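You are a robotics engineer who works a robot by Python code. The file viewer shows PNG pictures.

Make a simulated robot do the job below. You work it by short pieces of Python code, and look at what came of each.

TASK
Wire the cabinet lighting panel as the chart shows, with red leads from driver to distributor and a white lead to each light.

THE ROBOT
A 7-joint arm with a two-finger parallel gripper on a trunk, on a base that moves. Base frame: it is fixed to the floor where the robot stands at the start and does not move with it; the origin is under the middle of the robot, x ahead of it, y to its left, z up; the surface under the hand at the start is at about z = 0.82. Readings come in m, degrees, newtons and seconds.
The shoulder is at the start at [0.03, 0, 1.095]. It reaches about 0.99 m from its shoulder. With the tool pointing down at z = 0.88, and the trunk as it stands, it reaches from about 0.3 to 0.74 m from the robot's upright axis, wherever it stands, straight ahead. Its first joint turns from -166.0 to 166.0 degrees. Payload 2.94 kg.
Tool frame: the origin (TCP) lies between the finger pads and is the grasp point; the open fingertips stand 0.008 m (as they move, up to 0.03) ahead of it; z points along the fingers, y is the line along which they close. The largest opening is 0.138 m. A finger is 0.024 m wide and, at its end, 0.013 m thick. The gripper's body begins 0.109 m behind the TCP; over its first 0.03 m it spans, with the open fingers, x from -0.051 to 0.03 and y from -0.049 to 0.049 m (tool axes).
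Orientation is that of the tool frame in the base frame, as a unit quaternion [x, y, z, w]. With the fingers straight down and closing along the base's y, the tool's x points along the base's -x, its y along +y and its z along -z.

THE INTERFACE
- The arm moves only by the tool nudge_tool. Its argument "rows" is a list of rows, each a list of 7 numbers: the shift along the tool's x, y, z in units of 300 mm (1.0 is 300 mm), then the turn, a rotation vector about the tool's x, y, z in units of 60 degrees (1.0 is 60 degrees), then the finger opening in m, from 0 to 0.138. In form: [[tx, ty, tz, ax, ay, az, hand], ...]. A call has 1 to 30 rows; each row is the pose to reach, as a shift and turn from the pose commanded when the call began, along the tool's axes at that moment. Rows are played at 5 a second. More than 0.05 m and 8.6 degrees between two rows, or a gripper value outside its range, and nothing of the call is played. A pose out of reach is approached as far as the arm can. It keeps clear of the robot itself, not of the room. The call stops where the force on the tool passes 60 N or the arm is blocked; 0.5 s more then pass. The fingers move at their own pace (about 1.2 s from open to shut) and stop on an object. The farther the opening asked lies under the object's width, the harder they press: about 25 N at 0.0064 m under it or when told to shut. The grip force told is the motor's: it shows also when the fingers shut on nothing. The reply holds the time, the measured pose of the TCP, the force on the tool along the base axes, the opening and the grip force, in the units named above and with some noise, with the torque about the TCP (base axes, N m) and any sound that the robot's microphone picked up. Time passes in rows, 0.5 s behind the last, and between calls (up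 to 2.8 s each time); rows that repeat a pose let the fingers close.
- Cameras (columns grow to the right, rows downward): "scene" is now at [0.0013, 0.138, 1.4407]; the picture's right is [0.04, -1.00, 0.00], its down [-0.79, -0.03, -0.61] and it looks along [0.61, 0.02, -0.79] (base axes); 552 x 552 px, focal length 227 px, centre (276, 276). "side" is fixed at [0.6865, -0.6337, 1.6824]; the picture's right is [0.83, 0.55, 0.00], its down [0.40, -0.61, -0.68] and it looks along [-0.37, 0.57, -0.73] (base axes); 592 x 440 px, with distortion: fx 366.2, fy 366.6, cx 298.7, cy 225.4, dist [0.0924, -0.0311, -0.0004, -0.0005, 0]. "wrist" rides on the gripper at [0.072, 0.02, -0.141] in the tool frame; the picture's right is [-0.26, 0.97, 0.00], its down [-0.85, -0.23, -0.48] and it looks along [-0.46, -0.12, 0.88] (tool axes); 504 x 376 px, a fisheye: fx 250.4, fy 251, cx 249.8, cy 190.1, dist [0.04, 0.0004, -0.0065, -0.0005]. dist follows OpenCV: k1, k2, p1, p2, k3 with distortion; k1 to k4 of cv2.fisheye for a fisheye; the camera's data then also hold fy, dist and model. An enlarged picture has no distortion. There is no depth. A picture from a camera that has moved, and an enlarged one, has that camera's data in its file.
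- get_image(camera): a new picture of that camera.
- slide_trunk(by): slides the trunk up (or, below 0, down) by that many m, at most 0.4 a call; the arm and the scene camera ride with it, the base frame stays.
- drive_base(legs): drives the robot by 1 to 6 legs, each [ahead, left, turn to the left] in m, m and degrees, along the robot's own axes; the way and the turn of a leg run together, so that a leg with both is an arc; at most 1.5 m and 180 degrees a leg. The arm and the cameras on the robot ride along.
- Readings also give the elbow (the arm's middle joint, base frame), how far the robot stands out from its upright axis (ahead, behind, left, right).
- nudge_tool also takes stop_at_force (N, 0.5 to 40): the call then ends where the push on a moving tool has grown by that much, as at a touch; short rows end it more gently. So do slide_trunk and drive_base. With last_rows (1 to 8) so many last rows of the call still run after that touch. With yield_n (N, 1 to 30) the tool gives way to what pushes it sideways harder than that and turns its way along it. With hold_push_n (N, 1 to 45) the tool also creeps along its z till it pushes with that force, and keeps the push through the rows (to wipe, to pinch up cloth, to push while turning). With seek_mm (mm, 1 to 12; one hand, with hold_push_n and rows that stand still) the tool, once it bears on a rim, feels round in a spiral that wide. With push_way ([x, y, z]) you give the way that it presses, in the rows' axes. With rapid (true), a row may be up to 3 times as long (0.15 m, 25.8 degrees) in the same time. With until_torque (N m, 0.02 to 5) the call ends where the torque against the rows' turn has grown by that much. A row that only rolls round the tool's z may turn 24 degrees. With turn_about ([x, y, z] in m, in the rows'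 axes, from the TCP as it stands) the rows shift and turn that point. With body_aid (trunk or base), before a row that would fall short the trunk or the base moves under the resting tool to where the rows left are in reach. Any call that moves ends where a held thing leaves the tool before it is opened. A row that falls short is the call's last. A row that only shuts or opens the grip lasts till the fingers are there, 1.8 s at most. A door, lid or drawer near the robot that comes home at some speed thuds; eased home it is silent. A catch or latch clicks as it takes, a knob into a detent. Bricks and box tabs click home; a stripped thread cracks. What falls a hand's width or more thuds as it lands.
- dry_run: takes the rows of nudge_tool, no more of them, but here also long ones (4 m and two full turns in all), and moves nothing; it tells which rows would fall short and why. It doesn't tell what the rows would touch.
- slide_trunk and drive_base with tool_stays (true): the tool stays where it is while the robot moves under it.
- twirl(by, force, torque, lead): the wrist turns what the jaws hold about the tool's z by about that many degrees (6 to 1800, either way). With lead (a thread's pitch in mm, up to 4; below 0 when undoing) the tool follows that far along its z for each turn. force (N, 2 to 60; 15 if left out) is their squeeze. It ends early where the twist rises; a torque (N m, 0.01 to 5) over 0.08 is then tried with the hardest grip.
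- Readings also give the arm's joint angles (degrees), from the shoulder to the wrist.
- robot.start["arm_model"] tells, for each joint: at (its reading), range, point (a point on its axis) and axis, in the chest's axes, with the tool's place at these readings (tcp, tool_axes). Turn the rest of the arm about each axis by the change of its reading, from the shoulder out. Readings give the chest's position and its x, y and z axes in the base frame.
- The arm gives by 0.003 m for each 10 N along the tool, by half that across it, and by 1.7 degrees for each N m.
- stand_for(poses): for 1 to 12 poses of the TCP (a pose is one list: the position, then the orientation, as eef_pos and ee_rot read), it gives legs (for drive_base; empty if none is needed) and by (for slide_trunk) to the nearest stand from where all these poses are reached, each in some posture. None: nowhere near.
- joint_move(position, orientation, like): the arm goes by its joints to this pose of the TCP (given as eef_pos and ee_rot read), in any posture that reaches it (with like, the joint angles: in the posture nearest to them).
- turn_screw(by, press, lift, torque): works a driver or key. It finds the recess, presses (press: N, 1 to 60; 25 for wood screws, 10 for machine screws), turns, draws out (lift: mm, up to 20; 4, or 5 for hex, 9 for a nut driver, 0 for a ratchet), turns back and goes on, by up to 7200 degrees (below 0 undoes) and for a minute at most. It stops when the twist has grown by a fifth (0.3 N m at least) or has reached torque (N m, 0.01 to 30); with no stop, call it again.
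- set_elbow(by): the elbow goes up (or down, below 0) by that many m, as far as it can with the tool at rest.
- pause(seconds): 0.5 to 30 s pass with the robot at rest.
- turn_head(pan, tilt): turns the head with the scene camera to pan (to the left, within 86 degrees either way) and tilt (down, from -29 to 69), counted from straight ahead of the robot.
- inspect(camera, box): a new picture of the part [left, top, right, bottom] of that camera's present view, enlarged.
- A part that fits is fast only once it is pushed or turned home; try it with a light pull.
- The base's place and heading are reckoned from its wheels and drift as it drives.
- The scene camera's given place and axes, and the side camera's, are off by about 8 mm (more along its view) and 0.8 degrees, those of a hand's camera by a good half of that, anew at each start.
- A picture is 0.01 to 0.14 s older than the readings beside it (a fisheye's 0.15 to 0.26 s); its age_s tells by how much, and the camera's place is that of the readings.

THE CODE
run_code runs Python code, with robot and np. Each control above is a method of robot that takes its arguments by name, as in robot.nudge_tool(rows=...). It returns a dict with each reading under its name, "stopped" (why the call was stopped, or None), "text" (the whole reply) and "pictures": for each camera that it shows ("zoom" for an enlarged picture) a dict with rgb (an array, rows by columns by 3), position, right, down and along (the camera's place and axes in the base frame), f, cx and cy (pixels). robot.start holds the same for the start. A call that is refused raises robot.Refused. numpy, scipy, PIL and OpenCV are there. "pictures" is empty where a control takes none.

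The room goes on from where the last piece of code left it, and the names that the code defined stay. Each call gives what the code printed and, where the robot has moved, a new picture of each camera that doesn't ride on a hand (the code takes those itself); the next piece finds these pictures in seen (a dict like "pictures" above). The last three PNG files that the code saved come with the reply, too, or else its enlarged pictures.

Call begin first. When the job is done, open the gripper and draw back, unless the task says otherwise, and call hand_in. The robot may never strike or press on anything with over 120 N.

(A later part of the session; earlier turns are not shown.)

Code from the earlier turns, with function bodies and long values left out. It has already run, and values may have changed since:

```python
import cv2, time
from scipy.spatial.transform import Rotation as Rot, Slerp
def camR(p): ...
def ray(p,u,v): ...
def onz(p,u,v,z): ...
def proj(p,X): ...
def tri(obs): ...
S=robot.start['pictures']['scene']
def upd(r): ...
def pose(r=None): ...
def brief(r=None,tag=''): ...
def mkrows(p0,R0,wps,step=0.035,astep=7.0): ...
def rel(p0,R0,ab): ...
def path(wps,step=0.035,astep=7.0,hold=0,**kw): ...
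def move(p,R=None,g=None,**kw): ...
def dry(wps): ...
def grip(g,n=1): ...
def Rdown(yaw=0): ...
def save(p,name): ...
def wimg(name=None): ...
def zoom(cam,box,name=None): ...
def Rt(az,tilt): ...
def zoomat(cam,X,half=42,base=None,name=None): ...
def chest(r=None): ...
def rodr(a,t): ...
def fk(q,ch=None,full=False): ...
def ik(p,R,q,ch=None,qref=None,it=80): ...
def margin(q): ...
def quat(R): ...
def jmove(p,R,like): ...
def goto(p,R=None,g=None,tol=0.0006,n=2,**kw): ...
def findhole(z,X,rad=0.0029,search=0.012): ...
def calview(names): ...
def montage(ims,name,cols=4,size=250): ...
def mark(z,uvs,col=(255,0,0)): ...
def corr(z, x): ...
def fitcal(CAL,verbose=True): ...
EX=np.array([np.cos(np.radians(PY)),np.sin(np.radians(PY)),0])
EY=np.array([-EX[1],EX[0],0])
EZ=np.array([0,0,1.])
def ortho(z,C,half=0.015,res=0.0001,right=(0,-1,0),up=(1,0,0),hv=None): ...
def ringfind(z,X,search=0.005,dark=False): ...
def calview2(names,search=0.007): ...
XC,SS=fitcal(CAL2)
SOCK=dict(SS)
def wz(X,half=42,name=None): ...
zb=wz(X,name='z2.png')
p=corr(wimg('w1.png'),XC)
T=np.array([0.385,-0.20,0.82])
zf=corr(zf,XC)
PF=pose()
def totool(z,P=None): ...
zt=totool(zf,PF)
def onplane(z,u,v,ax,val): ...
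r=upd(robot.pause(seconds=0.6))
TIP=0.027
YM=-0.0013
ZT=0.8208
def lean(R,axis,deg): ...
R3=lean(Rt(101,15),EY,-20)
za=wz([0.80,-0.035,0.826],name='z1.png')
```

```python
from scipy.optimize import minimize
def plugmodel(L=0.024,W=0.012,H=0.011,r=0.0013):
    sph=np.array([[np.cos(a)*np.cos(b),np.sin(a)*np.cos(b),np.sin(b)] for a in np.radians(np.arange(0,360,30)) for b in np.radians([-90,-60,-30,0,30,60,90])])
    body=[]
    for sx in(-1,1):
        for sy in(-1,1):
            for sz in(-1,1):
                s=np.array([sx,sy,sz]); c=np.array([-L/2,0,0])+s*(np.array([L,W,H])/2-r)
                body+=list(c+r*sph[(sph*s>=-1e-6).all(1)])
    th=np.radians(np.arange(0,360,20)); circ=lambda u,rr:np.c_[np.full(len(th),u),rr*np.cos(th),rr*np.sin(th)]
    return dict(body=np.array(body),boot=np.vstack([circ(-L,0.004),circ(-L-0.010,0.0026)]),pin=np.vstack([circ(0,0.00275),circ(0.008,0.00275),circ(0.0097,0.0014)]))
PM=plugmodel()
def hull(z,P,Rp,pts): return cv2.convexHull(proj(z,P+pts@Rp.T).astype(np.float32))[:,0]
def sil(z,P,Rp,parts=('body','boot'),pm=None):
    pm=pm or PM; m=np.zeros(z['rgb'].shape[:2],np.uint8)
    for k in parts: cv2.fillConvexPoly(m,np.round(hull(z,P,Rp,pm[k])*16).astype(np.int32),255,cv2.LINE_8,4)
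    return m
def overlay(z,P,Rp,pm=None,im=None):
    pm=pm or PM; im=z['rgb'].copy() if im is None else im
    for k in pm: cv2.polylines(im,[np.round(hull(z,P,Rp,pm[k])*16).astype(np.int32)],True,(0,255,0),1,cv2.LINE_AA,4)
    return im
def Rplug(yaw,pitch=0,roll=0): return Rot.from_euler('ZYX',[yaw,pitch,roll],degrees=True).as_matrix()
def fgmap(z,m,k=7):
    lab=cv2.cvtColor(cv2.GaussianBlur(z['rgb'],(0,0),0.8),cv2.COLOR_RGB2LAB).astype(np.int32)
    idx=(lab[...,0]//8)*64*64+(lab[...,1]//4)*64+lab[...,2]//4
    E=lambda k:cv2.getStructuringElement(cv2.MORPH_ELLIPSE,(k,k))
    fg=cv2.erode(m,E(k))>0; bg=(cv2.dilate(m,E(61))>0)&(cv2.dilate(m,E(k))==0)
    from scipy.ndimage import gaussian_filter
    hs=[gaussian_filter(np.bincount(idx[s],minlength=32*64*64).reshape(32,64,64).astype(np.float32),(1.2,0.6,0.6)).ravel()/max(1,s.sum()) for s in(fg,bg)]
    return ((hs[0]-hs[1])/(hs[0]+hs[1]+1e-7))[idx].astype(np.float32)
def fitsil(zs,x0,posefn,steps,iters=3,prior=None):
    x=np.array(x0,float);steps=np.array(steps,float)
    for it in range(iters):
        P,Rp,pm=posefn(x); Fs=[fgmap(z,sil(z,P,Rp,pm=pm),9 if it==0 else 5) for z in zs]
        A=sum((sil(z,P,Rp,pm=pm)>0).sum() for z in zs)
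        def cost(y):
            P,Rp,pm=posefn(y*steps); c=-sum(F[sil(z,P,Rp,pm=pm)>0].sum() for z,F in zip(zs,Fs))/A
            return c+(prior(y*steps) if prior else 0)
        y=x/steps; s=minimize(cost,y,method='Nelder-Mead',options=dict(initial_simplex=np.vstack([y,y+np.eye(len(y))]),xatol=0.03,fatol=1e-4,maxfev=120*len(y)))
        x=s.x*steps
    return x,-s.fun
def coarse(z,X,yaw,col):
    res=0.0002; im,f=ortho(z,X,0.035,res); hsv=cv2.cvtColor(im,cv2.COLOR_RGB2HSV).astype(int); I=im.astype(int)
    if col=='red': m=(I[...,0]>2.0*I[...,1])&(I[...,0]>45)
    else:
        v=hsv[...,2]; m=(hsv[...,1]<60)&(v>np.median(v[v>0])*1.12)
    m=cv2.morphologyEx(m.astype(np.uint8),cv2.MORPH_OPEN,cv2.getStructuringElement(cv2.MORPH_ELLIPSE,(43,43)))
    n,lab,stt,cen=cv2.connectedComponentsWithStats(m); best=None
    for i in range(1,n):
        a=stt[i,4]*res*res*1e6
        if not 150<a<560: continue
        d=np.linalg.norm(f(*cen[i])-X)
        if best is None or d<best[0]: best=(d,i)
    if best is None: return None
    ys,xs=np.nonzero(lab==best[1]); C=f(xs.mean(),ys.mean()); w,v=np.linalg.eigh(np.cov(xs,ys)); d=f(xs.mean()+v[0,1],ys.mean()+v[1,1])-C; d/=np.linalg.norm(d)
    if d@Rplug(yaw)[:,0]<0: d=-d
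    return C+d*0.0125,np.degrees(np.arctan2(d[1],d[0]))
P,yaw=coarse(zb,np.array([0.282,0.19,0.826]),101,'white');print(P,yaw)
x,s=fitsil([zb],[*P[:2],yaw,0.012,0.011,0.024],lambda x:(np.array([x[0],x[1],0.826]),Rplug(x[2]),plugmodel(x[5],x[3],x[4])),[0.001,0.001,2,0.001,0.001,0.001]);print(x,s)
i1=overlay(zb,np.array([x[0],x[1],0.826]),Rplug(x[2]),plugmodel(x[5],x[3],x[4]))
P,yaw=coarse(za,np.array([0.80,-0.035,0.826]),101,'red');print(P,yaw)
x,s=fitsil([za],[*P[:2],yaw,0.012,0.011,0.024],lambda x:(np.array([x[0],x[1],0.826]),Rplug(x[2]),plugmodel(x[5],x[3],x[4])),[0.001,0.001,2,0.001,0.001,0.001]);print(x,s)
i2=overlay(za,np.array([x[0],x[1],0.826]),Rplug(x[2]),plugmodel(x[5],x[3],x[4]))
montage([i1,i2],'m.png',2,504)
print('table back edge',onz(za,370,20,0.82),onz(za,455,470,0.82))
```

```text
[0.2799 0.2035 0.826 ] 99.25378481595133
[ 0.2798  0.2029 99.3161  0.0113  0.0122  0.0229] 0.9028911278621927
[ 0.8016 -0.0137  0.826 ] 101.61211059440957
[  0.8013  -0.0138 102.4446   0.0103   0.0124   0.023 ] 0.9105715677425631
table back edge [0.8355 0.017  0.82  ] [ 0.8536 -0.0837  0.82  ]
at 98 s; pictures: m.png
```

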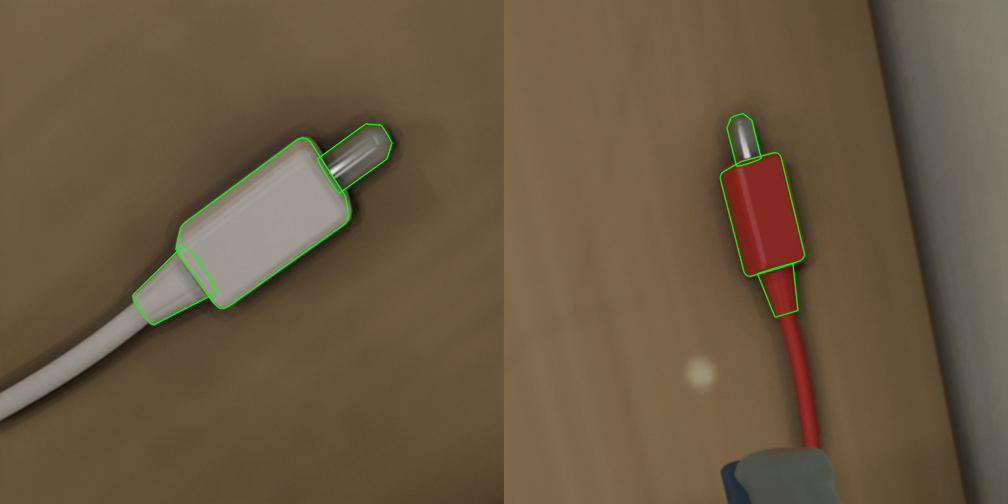

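```python
PM=plugmodel(0.0233,0.0114,0.0114); HP=0.0057
def findplug(X,yaw,col,zc=None,z=None,half=42):
    X=np.array(X,float); zc=X[2] if zc is None else zc
    z=z or wz(X,half); c=coarse(z,X,yaw,col)
    if c is None: save(z,'m.png'); raise RuntimeError('no plug seen')
    P,yw=c
    x,s=fitsil([z],[*P[:2],yw],lambda x:(np.array([x[0],x[1],zc]),Rplug(x[2]),PM),[0.001,0.001,3])
    P=np.array([x[0],x[1],zc]); return P,x[2],s,overlay(z,P,Rplug(x[2])),z
def lowest(R,g):
    c=np.array([[sx*0.012,YM*0+sy*(g/2+t),TIP] for sx in(-1,1) for sy in(-1,1) for t in(0,0.012)])
    return (c@R.T)[:,2].min()
P=np.array([0.8013,-0.0138,0.8265]);yaw=102.4; d=Rplug(yaw)[:,0]
R3=lean(Rt(yaw,0),d,-15)
G=P-d*0.014
def tcp_for(G,R,g,clear,zs):
    # the tool's axis passes through G; lowest finger corner 'clear' above the surface zs
    zt=zs+clear-lowest(R,g); s=(zt-G[2])/R[2,2]
    return G+R[:,2]*s-R[:,1]*YM
pg=tcp_for(G,R3,0.02,0.001,ZT);print(pg,R3[:,2])
print(dry([(pg+[0,0,0.04],R3),(pg,R3)]))
goto(pg-R3[:,2]*0.045,R3,0.022);brief()
P,yaw,s,im,z=findplug(G,yaw,'red',0.8265);print(P,yaw,s);save(im,'m.png')
```

```text
[ 0.7984 -0.0288  0.8539] [ 0.2528  0.0556 -0.9659]
every row is in reach
 t 100.1 p [ 0.7859 -0.031   0.8971] F [-0.3, -0.3, -0.6] gap 0.0221 gf 0.0 q [1.5, 67.2, -6.3, 41.0, 11.1, 57.6, 69.6] 
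[ 0.8013 -0.0125  0.8265] 101.87758812152431 0.8943599428034628
at 100 s; pictures: scene, side, m.png
```

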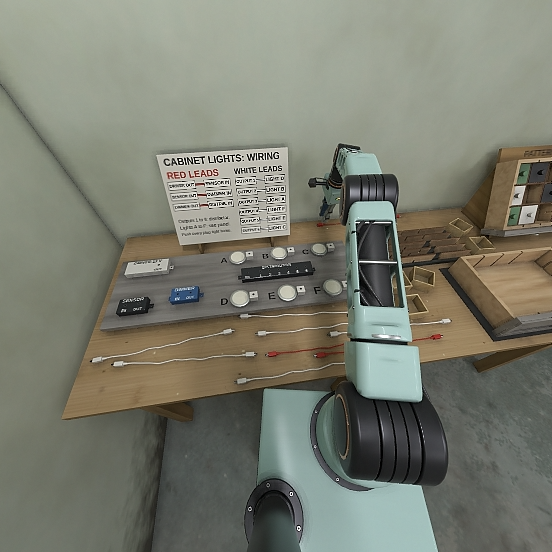

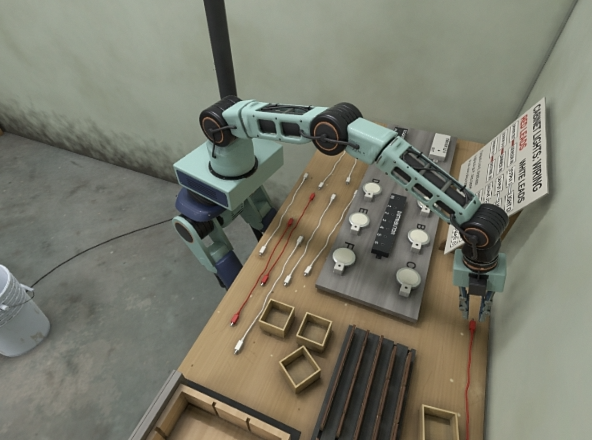

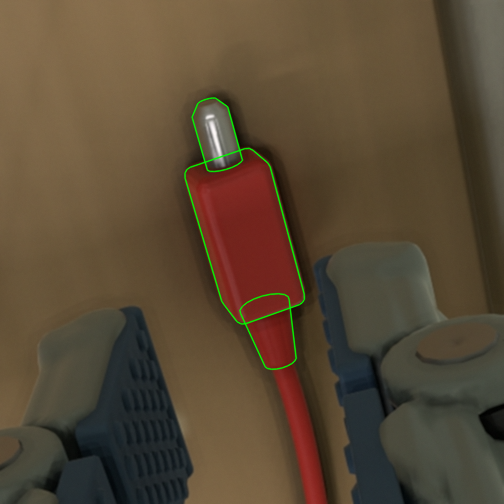

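```python
d=Rplug(yaw)[:,0];G=P-d*0.014
R3=lean(Rt(yaw,0),d,-11)
pg=tcp_for(G,R3,0.02,0.0007,ZT);print(pg)
t=dry([(pg-R3[:,2]*0.03,R3),(pg,R3)]);print(t)
if 'every row' in t:
    goto(pg-R3[:,2]*0.02,R3,0.021);brief()
    r=move(pg,R3,step=0.003,stop_at_force=4);brief()
    grip(0.0,2);brief()
    move(pose()[0]+[-0.005,0,0.03],step=0.01);brief()
    zoom('wrist',[205,125,295,192],'z1.png')
```

```text
[ 0.8006 -0.027   0.8524]
would fall short: row 2 (row 2: the arm is stretched; short by 0.027 m and 0.0 degrees; no clear posture reaches the last pose from here; it does with the base 0.1 m ahead and 0.0 to the left; it does with the tool turned by [3.0, -15.0, 0.0] degrees about the base axes; with body_aid the robot looks for a place from which the rows are in reach)
at 100 s; pictures: scene, side
```

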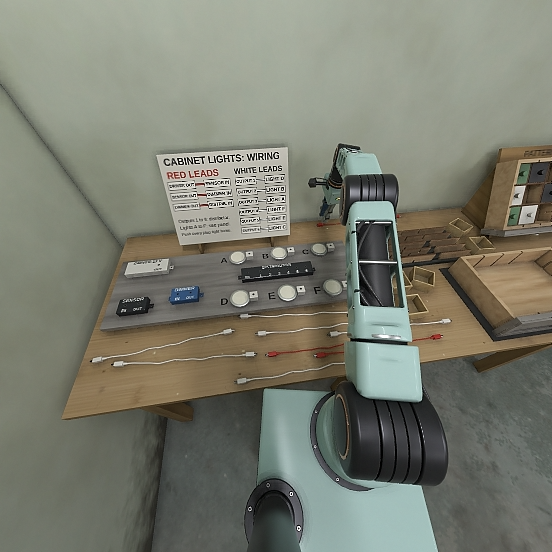

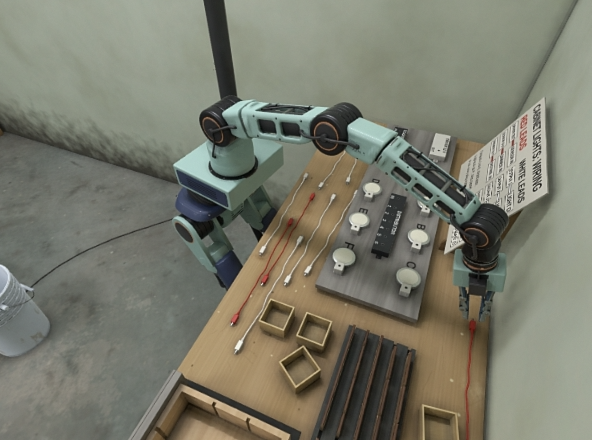

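```python
for L in (13,14,15,16):
    R3=lean(Rt(yaw,0),d,-L); pg=tcp_for(G,R3,0.02,0.0007,ZT)
    t=dry([(pg-R3[:,2]*0.03,R3),(pg,R3)]);print(L,t[:80])
    if 'every row' in t: break
if 'every row' in t:
    goto(pg-R3[:,2]*0.02,R3,0.021);brief()
    r=move(pg,R3,step=0.003,stop_at_force=4);brief();print(pg)
    zoom('wrist',[205,125,295,192],'z0.png')
    grip(0.0,2);brief()
    move(pose()[0]+[-0.005,0,0.03],step=0.01);brief()
    zoom('wrist',[205,125,295,192],'z1.png')
```

```text
13 every row is in reach
 t 102.3 p [ 0.7936 -0.0285  0.8722] F [0.0, -0.2, 0.5] gap 0.0203 gf 0.1 q [1.7, 75.3, -6.7, 28.6, 10.9, 63.7, 71.7] 
 t 104.1 p [ 0.8024 -0.0277  0.852 ] F [-0.2, -0.5, -0.3] gap 0.0203 gf 0.0 q [2.2, 82.1, -6.8, 17.8, 10.7, 67.6, 72.8] 
[ 0.7995 -0.0272  0.853 ]
 t 105.1 p [ 0.8024 -0.0278  0.8523] F [-0.1, -1.0, 0.9] gap 0.0128 gf 24.9 q [2.2, 82.1, -6.8, 17.8, 10.8, 67.5, 72.8] 
 t 106.3 p [ 0.7954 -0.0286  0.8839] F [1.1, -0.2, 0.0] gap 0.0128 gf 25.2 q [1.7, 74.9, -6.7, 27.3, 10.8, 65.3, 72.0]
at 106 s; pictures: scene, side, z0.png, z1.png
```

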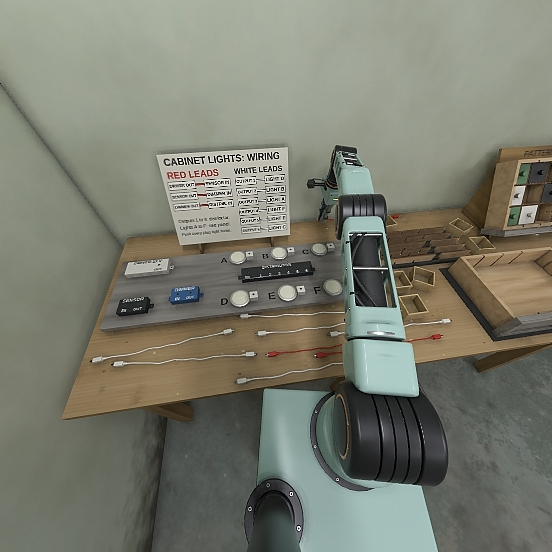

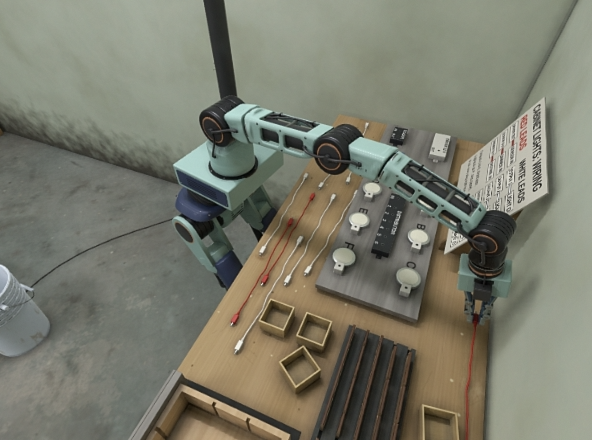

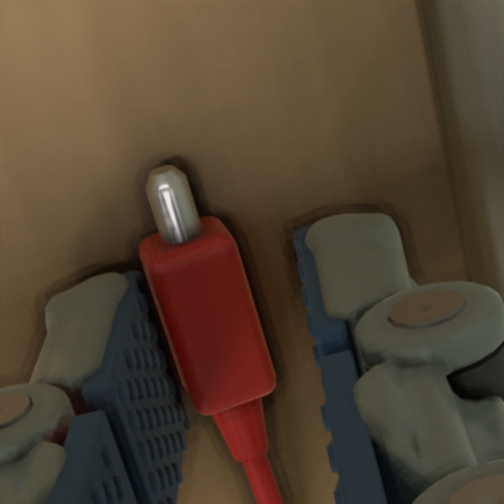

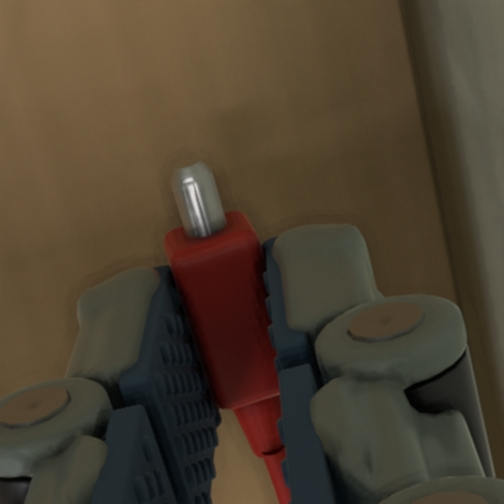

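```python
w=[([0.80,-0.05,0.95],lean(Rt(101,0),EY,-20)),([0.808,-0.085,1.04],lean(Rt(101,0),EY,-32))]
print(dry(w));path(w,step=0.012,astep=3);brief()
zoom('side',[380,220,592,440],'z1.png');zoom('scene',[290,130,430,270],'z2.png')
```

```text
every row is in reach
 t 109.8 p [ 0.81   -0.0839  1.0397] F [0.3, 0.5, -0.9] gap 0.0128 gf 24.9 q [9.1, 51.3, -1.6, 53.4, 16.3, 46.4, 61.0]
at 110 s; pictures: scene, side, z1.png, z2.png
```

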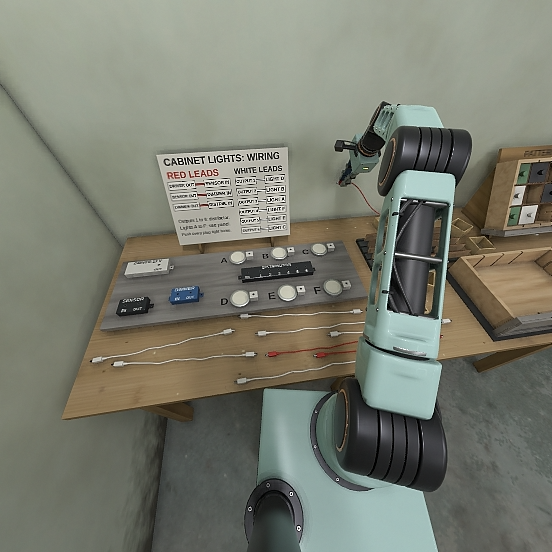

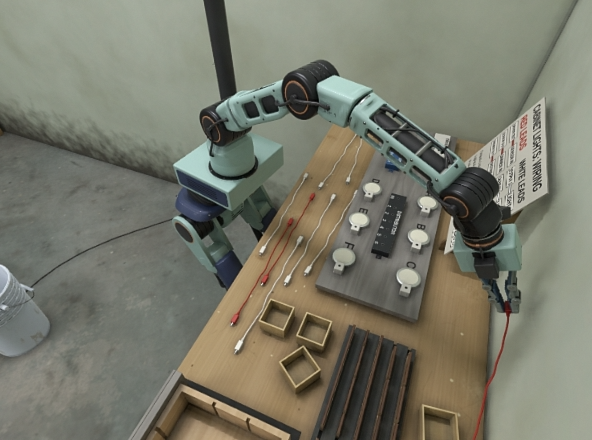

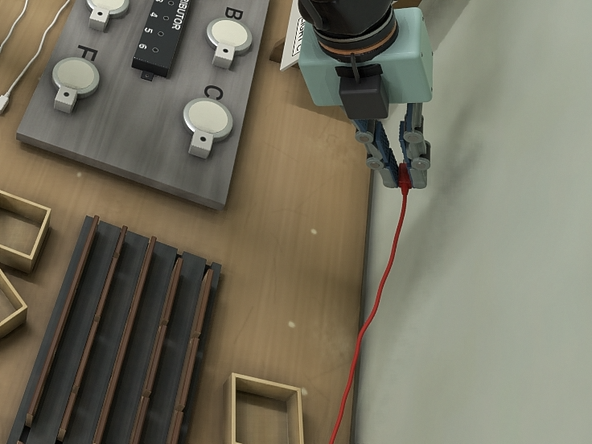

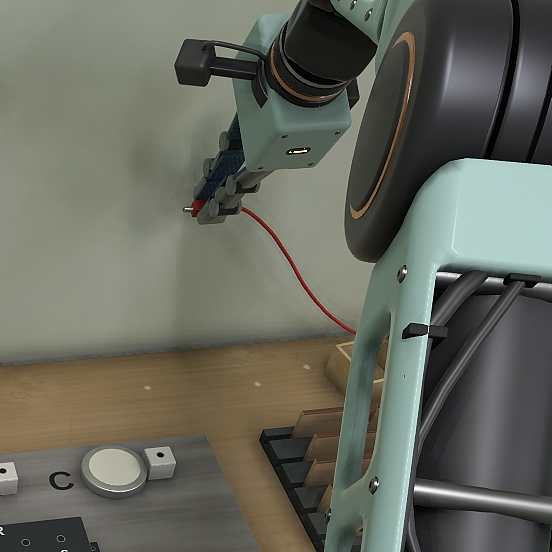

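```python
w=[([0.795,-0.09,1.14],lean(Rt(101,0),EY,-38)),([0.78,-0.10,1.27],lean(Rt(101,0),EY,-48))]
print(dry(w));path(w,step=0.012,astep=3);brief()
zoom('side',[380,220,592,440],'z1.png');zoom('scene',[270,70,450,270],'z2.png')
```

```text
every row is in reach
 t 114.5 p [ 0.78   -0.0996  1.2713] F [0.2, 0.3, -0.2] gap 0.0128 gf 25.0 q [16.2, 32.0, 3.9, 57.0, 21.9, 48.3, 56.8]
at 116 s; pictures: scene, side, z1.png, z2.png
```

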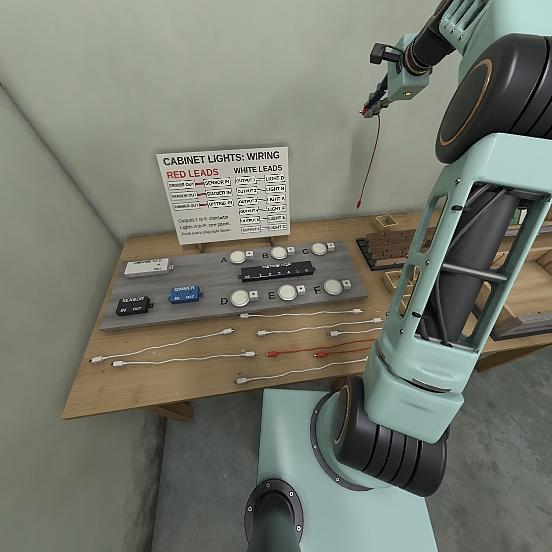

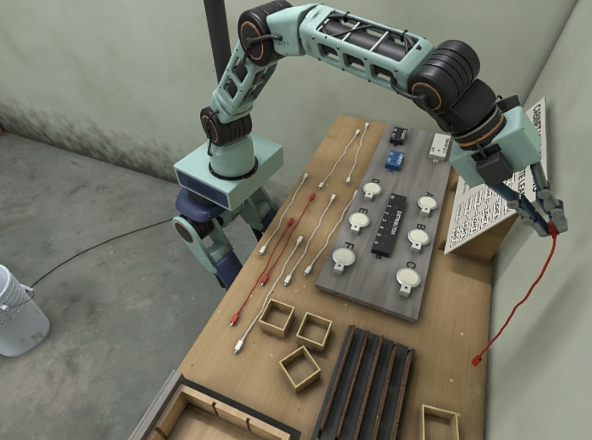

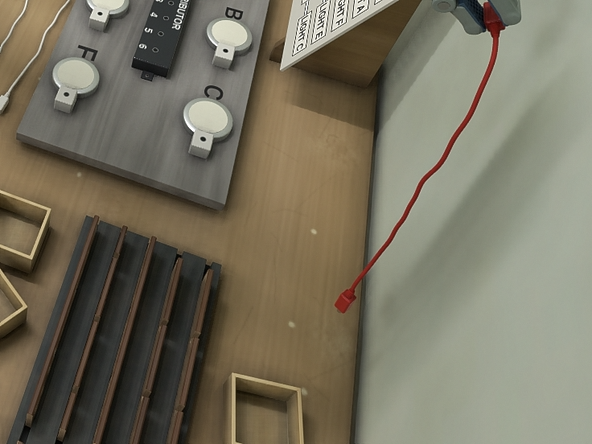

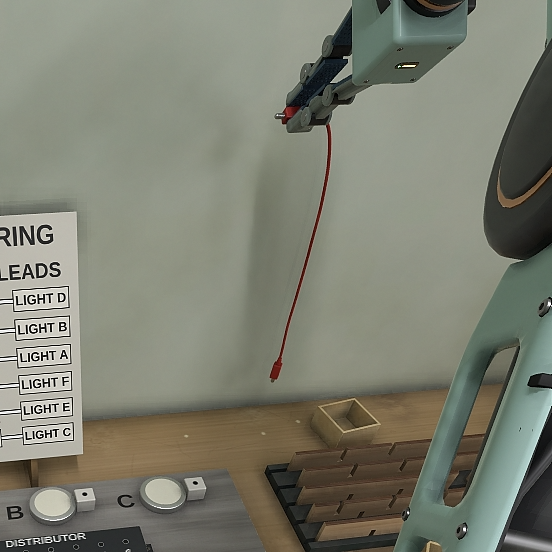

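```python
w=[([0.66,-0.10,1.30],lean(Rt(101,0),EY,-35)),([0.52,-0.08,1.30],lean(Rt(101,0),EY,-15))]
print(dry(w));path(w,step=0.015,astep=3);brief()
def pan(X,Y,z): return EX*X+EY*Y+EZ*z
def unpan(p): return np.array([p@EX,p@EY,p[2]])
PY=10.75;EX=np.array([np.cos(np.radians(PY)),np.sin(np.radians(PY)),0]);EY=np.array([-EX[1],EX[0],0])
off=SOCK['D']-onz(S,252.7,288.3,0.8715);print(off,SOCK['A']-onz(S,248.5,247.3,0.8715))
for n,uv in dict(DRV=(155,258.5),SI=(119.2,299.6),SO=(133.4,298),DI=(174.2,288.2),DO=(187.4,286.4)).items():
    SOCK[n]=onz(S,*uv,0.8715)+off
for n in SOCK: print(n,SOCK[n],unpan(SOCK[n]))
r=upd(robot.turn_head(pan=75,tilt=60))
```

```text
every row is in reach
 t 122.6 p [ 0.5212 -0.0798  1.2977] F [0.5, -0.1, -0.4] gap 0.0128 gf 24.8 q [11.8, 9.2, -0.9, 72.3, 6.4, 84.9, 66.4] 
[0.0006 0.0029 0.0001] [0.0028 0.0042 0.0001]
1 [0.488  0.2124 0.8712] [0.519  0.1177 0.8712]
2 [0.4938 0.181  0.8715] [0.5189 0.0857 0.8715]
3 [0.4996 0.1494 0.8716] [0.5187 0.0536 0.8716]
4 [0.5057 0.1182 0.8714] [0.5189 0.0218 0.8714]
5 [0.5118 0.087  0.8715] [ 0.519  -0.01    0.8715]
6 [0.5178 0.0554 0.8711] [ 0.519  -0.0422  0.8711]
A [0.5703 0.2595 0.8716] [0.6087 0.1485 0.8716]
B [0.599  0.1074 0.8716] [ 0.6085 -0.0062  0.8716]
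C [ 0.6284 -0.0453  0.8717] [ 0.6089 -0.1617  0.8717]
D [0.3937 0.2261 0.8716] [0.4289 0.1487 0.8716]
E [0.4229 0.0739 0.8715] [ 0.4293 -0.0063  0.8715]
F [ 0.4514 -0.0783  0.8707] [ 0.4289 -0.1611  0.8707]
IN [0.4799 0.2566 0.8714] [0.5194 0.1626 0.8714]
DRV [0.5038 0.5682 0.8716] [0.601  0.4643 0.8716]
SI [0.3393 0.6144 0.8716] [0.448  0.5403 0.8716]
SO [0.3463 0.575  0.8716] [0.4474 0.5003 0.8716]
DI [0.3854 0.4654 0.8716] [0.4655 0.3854 0.8716]
DO [0.3935 0.427  0.8716] [0.4663 0.3461 0.8716]
at 125 s; pictures: scene, side
```

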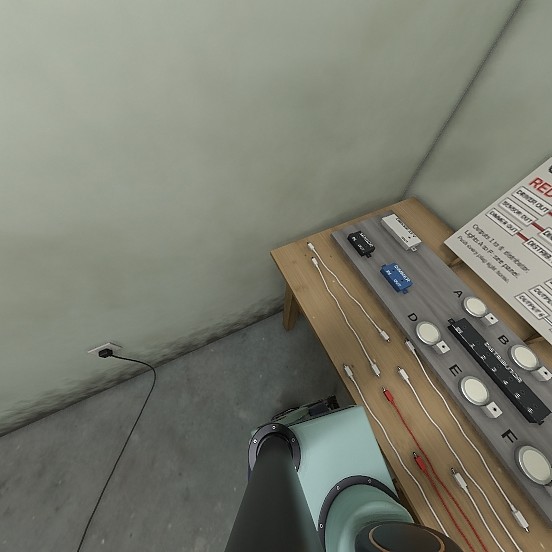

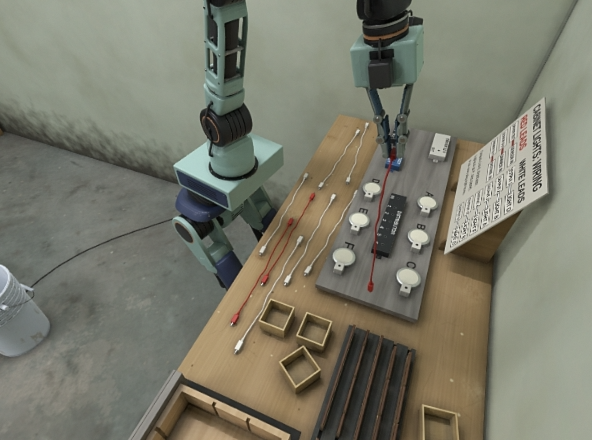

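```python
s=seen['scene']
for uv in [(0,434),(140,372),(280,310),(150,390),(125,445),(100,505),(80,550),(288,328)]: print(uv,onz(s,*uv,0),unpan(onz(s,*uv,0)))
print('table left',unpan(onz(s,271,250,0.82)),unpan(onz(s,417,198,0.82)))
upd(robot.turn_head(pan=10,tilt=52))
def Rp_(az,t): return Rt(az+PY,t)   # azimuth counted in the panel's axes
def test(ch,items):
    for n,p,R,seed in items:
        best=None
        for s0 in seed:
            q,e,pts=ik(p,R,s0,ch)
            sc=margin(q)-e*2000
            if best is None or sc>best[0]: best=(sc,q,e,pts)
        print('  ',n,best[1].round(),round(best[2],3),'m',round(margin(best[1])),'elbow',best[3][3].round(2))
sd=[[0,30,0,100,0,50,0],[0,30,0,100,0,-20,0],[30,40,30,100,0,50,0]]
up=np.array([0,0,0.035])
for bx,by,bz in [(-0.09,0.24,1.17),(-0.12,0.28,1.17)]:
    ch=(np.array([bx,by,bz]),np.eye(3));print(bx,by,bz,unpan(ch[0]))
    it=[('SI front',SOCK['SI']+up,Rp_(180,-40),sd),('DRV right',SOCK['DRV']+up,Rp_(270,-40),sd),('DRV fr',SOCK['DRV']+up,Rp_(235,-40),sd),('DI right',SOCK['DI']+up,Rp_(270,-40),sd),('DO front',SOCK['DO']+up,Rp_(180,-40),sd),('IN right',SOCK['IN']+up,Rp_(270,-40),sd),
        ('r1a',np.array([0.2216,0.157,0.845]),Rp_(90,50),sd),('r2a',np.array([0.2237,0.02,0.845]),Rp_(90,50),sd),('tail panel',pan(0.55,0.29,0.865),Rp_(290,50),sd),('tail table',pan(0.3,0.27,0.845),Rp_(240,50),sd),('regrasp',pan(0.53,0.48,0.865),Rp_(90,50),sd)]
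    test(ch,it)
```

```text
(0, 434) [-1.5093  0.4591 -0.    ] [-1.3972  0.7326 -0.    ]
(140, 372) [-0.8011  0.5865  0.    ] [-0.6777  0.7256  0.    ]
(280, 310) [ 0.1122  0.7508 -0.    ] [ 0.2503  0.7167 -0.    ]
(150, 390) [-0.7423  0.4712  0.    ] [-0.6414  0.6014  0.    ]
(125, 445) [-0.8653  0.2389  0.    ] [-0.8055  0.3961  0.    ]
(100, 505) [-0.9643  0.0296 -0.    ] [-0.9419  0.209  -0.    ]
(80, 550) [-1.0322 -0.1013  0.    ] [-1.033  0.093  0.   ]
(288, 328) [0.1296 0.6162 0.    ] [0.2423 0.5812 0.    ]
table left [0.1671 0.6471 0.82  ] [0.813  0.6267 0.82  ]
-0.09 0.24 1.17 [-0.0437  0.2526  1.17  ]
   SI front [-91.  48. -42. 120.  31.  -5.  25.] 0.0 m 27 elbow [-0.04  0.53  1.39]
   DRV right [ 10.  70.  47.  71.  -5.  48. -87.] 0.0 m 48 elbow [0.29 0.2  1.27]
   DRV fr [ 10.  57.  41.  97.  -3.  10. -55.] 0.0 m 50 elbow [0.26 0.21 1.34]
   DI right [ 34.  62.  55. 106. -12.  35. -88.] 0.0 m 41 elbow [0.23 0.08 1.32]
   DO front [-38.  33. -10. 137.  16. -29.   3.] 0.0 m 10 elbow [0.12 0.37 1.45]
   IN right [  45.   71.   54.   78.  -16.   64. -104.] 0.0 m 47 elbow [0.2  0.01 1.27]
   r1a [ 50.  55.  10. 112.  23.  58.  17.] 0.0 m 35 elbow [0.14 0.   1.35]
   r2a [63. 63. 14. 89.  9. 74. 22.] 0.0 m 41 elbow [ 0.1  -0.05  1.3 ]
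   tail panel [-43.  61.  -9.  87. -54.  56. -42.] 0.0 m 57 elbow [0.19 0.46 1.31]
   tail table [-45.  57. -10. 104. -20.  64. -18.] 0.0 m 43 elbow [0.17 0.46 1.34]
   regrasp [-11.  60.   3.  88.  65.  54.  41.] 0.0 m 58 elbow [0.26 0.31 1.32]
-0.12 0.28 1.17 [-0.0657  0.2975  1.17  ]
   SI front [-80.  44. -35. 123.  28. -11.  19.] 0.0 m 24 elbow [-0.02  0.54  1.41]
   DRV right [ 12.  73.  46.  64.  -5.  54. -91.] 0.0 m 45 elbow [0.26 0.23 1.26]
   DRV fr [ 15.  60.  42.  92.  -3.  15. -60.] 0.0 m 55 elbow [0.23 0.22 1.33]
   DI right [ 37.  65.  55.  99. -13.  41. -91.] 0.0 m 48 elbow [0.19 0.1  1.31]
   DO front [-19.  34.   1. 135.  14. -29.  -5.] 0.0 m 12 elbow [0.13 0.35 1.45]
   IN right [  43.   74.   52.   65.  -14.   72. -108.] 0.0 m 43 elbow [0.19 0.06 1.25]
   r1a [ 46.  58.   3. 101.  27.  67.  15.] 0.0 m 46 elbow [0.14 0.05 1.33]
   r2a [63. 68. 16. 76.  7. 82. 25.] 0.0 m 33 elbow [ 0.08 -0.02  1.27]
   tail panel [-33.  61.  -2.  86. -64.  57. -41.] 0.0 m 57 elbow [0.19 0.46 1.31]
   tail table [-38.  57.  -9. 104. -25.  63. -20.] 0.0 m 43 elbow [0.17 0.47 1.34]
   regrasp [-6. 63.  4. 82. 59. 57. 44.] 0.0 m 55 elbow [0.24 0.32 1.3 ]
at 129 s; pictures: scene, side
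```

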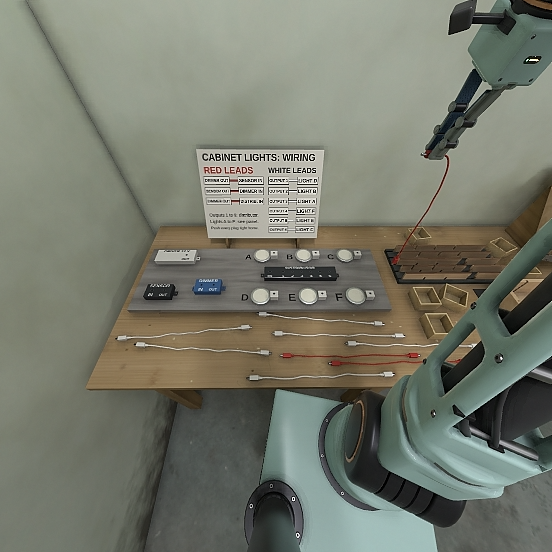

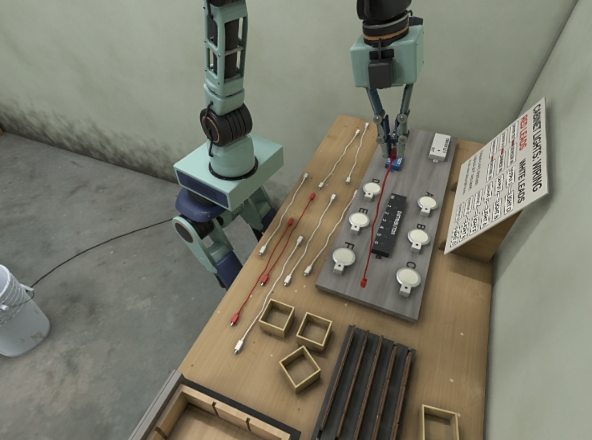

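```python
r=upd(robot.drive_base(legs=[[-0.10,0,0],[0,0.24,0]]));brief();print(r['robot x, y, heading'],r['chest position'])
upd(robot.slide_trunk(by=0.04))
w=[(pan(0.50,0.27,1.30),lean(Rp_(90,0),EY,-10))]
print(dry(w));path(w,step=0.012,astep=3);brief()
r=upd(robot.pause(seconds=8))
wimg('w1.png')
```

```text
t 132.7 p [0.421  0.1564 1.2984] F [-0.3, -1.0, -0.6] gap 0.0126 gf 25.1 q [11.8, 9.2, -0.9, 72.3, 6.3, 84.9, 66.5] 
[-0.1002, 0.2331, 0.2] [-0.1004, 0.2354, 1.1265]
every row is in reach
 t 139.0 p [0.4396 0.3597 1.2992] F [0.7, 0.1, -0.2] gap 0.0126 gf 24.7 q [-8.2, 16.0, 8.0, 69.2, -3.1, 84.7, 95.2]
at 147 s; pictures: scene, side, w1.png
```

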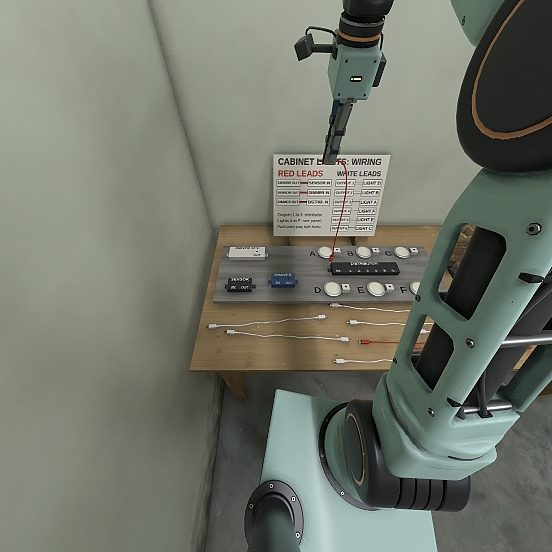

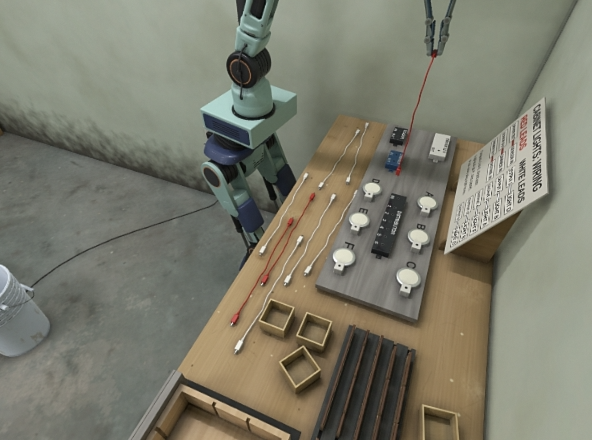

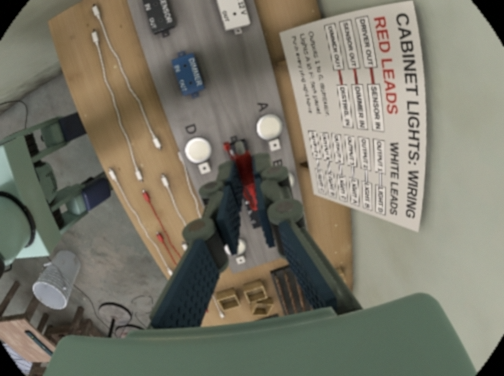

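```python
T,e=tri([(seen['scene'],331,261),(seen['side'],398,174)]);print(unpan(T),e,unpan(pose()[0]))
RL=lean(Rp_(90,0),EY,-12)
w=[(pan(0.535,0.275,1.235),RL)]
path(w,step=0.005,astep=3);upd(robot.pause(seconds=3));brief()
w=[(pan(0.535,0.29,1.20),RL),(pan(0.535,0.37,1.12),RL),(pan(0.53,0.47,1.0),RL)]
print(dry(w));path(w,step=0.012,astep=3);brief()
zoom('scene',[200,190,360,350],'z1.png')
```

```text
[0.4917 0.2031 0.937 ] [0.0056, 0.0056] [0.4987 0.2712 1.2997]
 t 154.3 p [0.4754 0.3701 1.2354] F [-0.3, 1.5, 0.2] gap 0.0126 gf 24.7 q [-8.9, 20.1, 7.6, 74.2, -4.1, 74.2, 95.6] 
every row is in reach
 t 160.5 p [0.4352 0.5601 0.9995] F [0.2, -0.4, -0.4] gap 0.0126 gf 24.7 q [-30.9, 36.3, 5.9, 88.3, -12.1, 44.9, 122.8]
at 161 s; pictures: scene, side, z1.png
```

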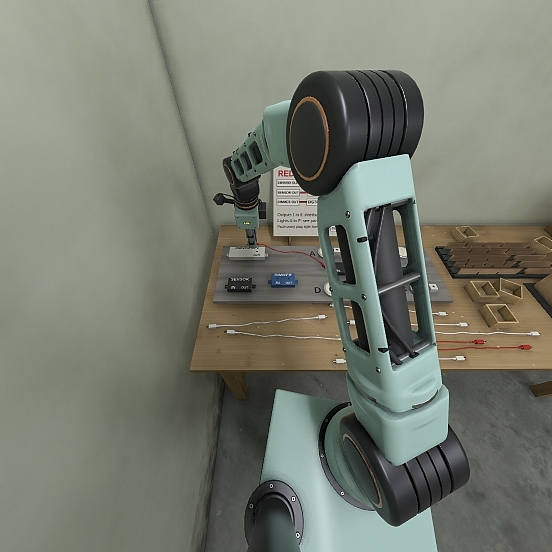

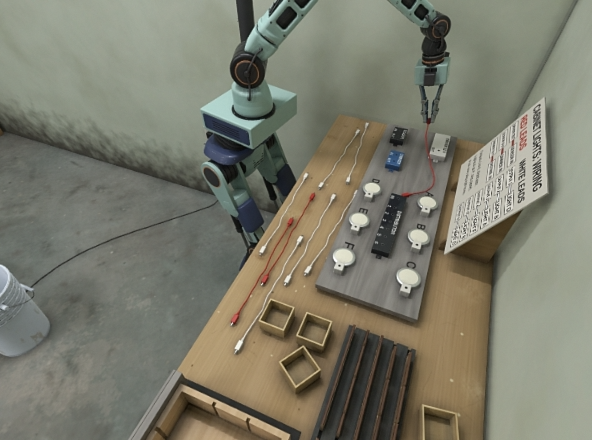

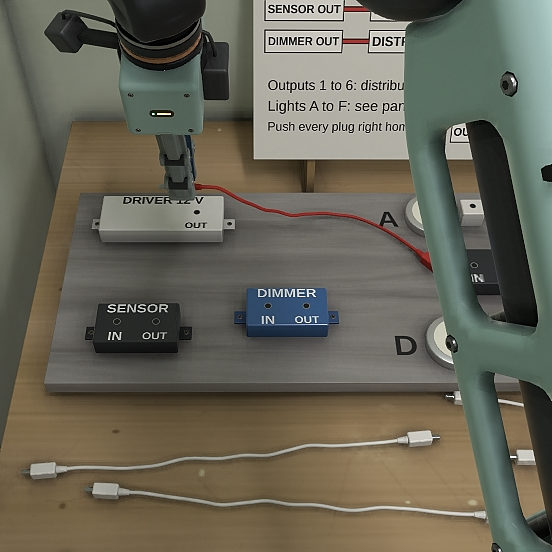

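```python
RL=lean(Rp_(90,0),EY,-8)
w=[(pan(0.525,0.555,0.97),RL),(pan(0.525,0.555,0.90),RL)]
print(dry(w));path(w,step=0.008,astep=3);brief()
zoom('scene',[200,190,360,350],'z1.png');wimg('w1.png');zoom('side',[350,110,470,230],'z2.png')
```

```text
every row is in reach
 t 165.1 p [0.4103 0.6426 0.9011] F [-0.2, 0.0, -0.2] gap 0.0126 gf 25.1 q [-38.5, 52.0, 6.3, 76.9, -13.3, 45.1, 130.1]
at 165 s; pictures: scene, side, z1.png, w1.png, z2.png
```

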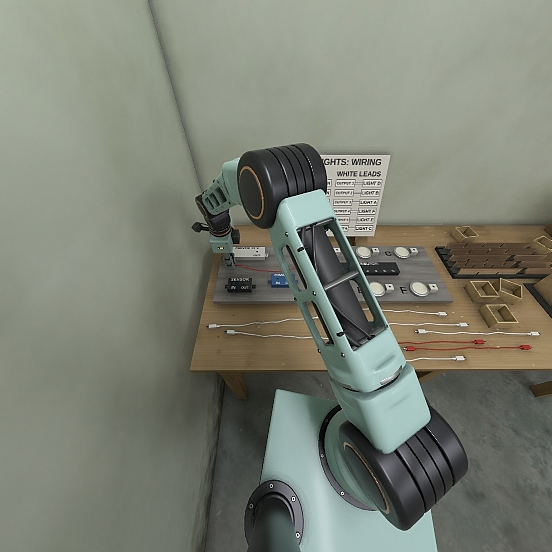

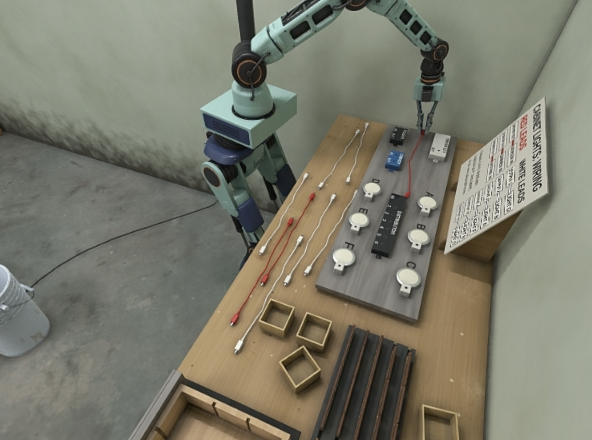

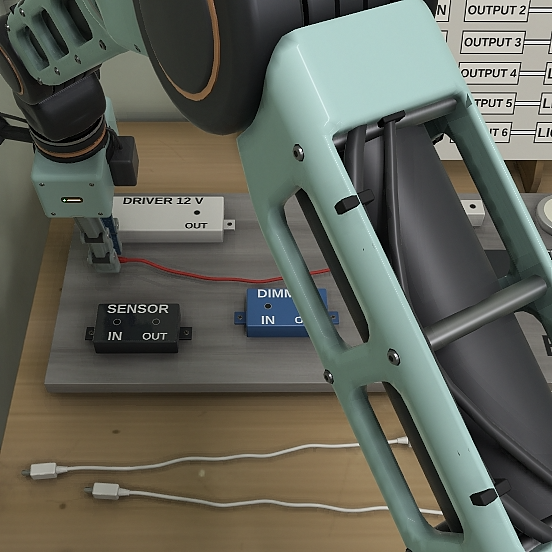

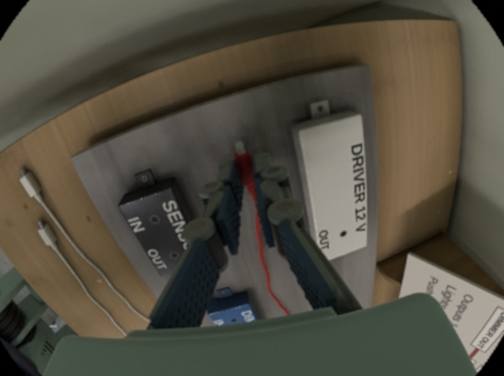

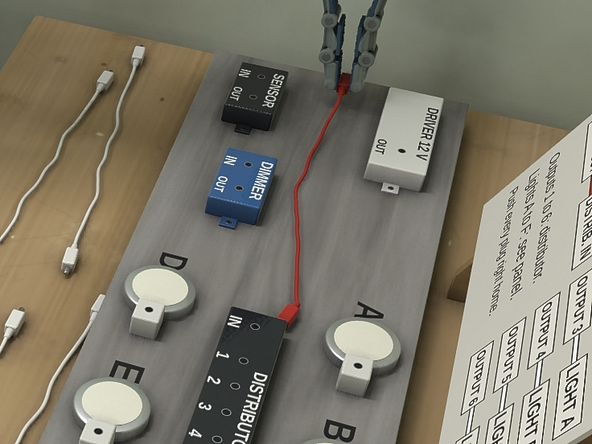

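```python
move(pan(0.525,0.578,0.885),RL,step=0.006);brief()
r=move(pan(0.525,0.578,0.86),RL,step=0.002,stop_at_force=2.5);brief()
print('surface',pose()[0][2]+lowest(pose()[1],0.0126))
grip(0.028,2)
move(pose()[0]+[0,0,0.06],step=0.015);
goto(pan(0.52,0.50,0.935),Rp_(90,25),0.08);brief()
wimg('w1.png')
b=corr(wimg(),XC)
for n in ['SI','SO','DRV','DI','DO']:
    z=wz(SOCK[n]);
    if z is None: continue
    Y,sc,im=ringfind(z,SOCK[n],0.018,dark=n!='DRV');print(n,Y,sc,(Y-SOCK[n])*1000)
V1={n:wz(SOCK[n]) for n in ['SI','SO','DRV','DI','DO']}
zoom('side',[350,110,470,230],'z2.png')
```

```text
t 166.6 p [0.4082 0.6663 0.8852] F [0.7, -0.2, -0.1] gap 0.0126 gf 24.9 q [-40.1, 55.7, 6.4, 72.2, -12.7, 46.3, 130.8] 
STOPPED stopped in row 3: the force on the tool changed by as much as was asked; the commanded pose now lies on the row's line, as far along as the tool got
 t 167.7 p [0.4075 0.6661 0.8844] F [-0.1, 0.7, 0.9] gap 0.0126 gf 24.9 q [-40.1, 55.8, 6.3, 72.2, -12.7, 46.1, 130.8] STOP:stopped in row 3: the force on the tool changed by as much as was asked; the commanded pose now lies on the row's line, as far along as the tool got
surface 0.8551099578535319
 t 171.9 p [0.4189 0.5873 0.9349] F [0.9, 0.7, -0.8] gap 0.0796 gf 0.0 q [-7.5, 49.0, 26.5, 86.6, 7.1, 41.4, 98.8] 
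SI [0.3359 0.6124 0.8716] 0.9299328923225403 [-3.4 -2.   0. ]
SO [0.3648 0.5605 0.8716] 0.3122262954711914 [ 18.5 -14.5   0. ]
DRV [0.5184 0.5591 0.8716] 0.6575170755386353 [14.6 -9.1  0. ]
DI [0.3835 0.4643 0.8716] 0.6664983034133911 [-1.9 -1.1  0. ]
DO [0.3927 0.4323 0.8716] 0.19806185364723206 [-0.8  5.3  0. ]
at 172 s; pictures: scene, side, w1.png, z2.png
```

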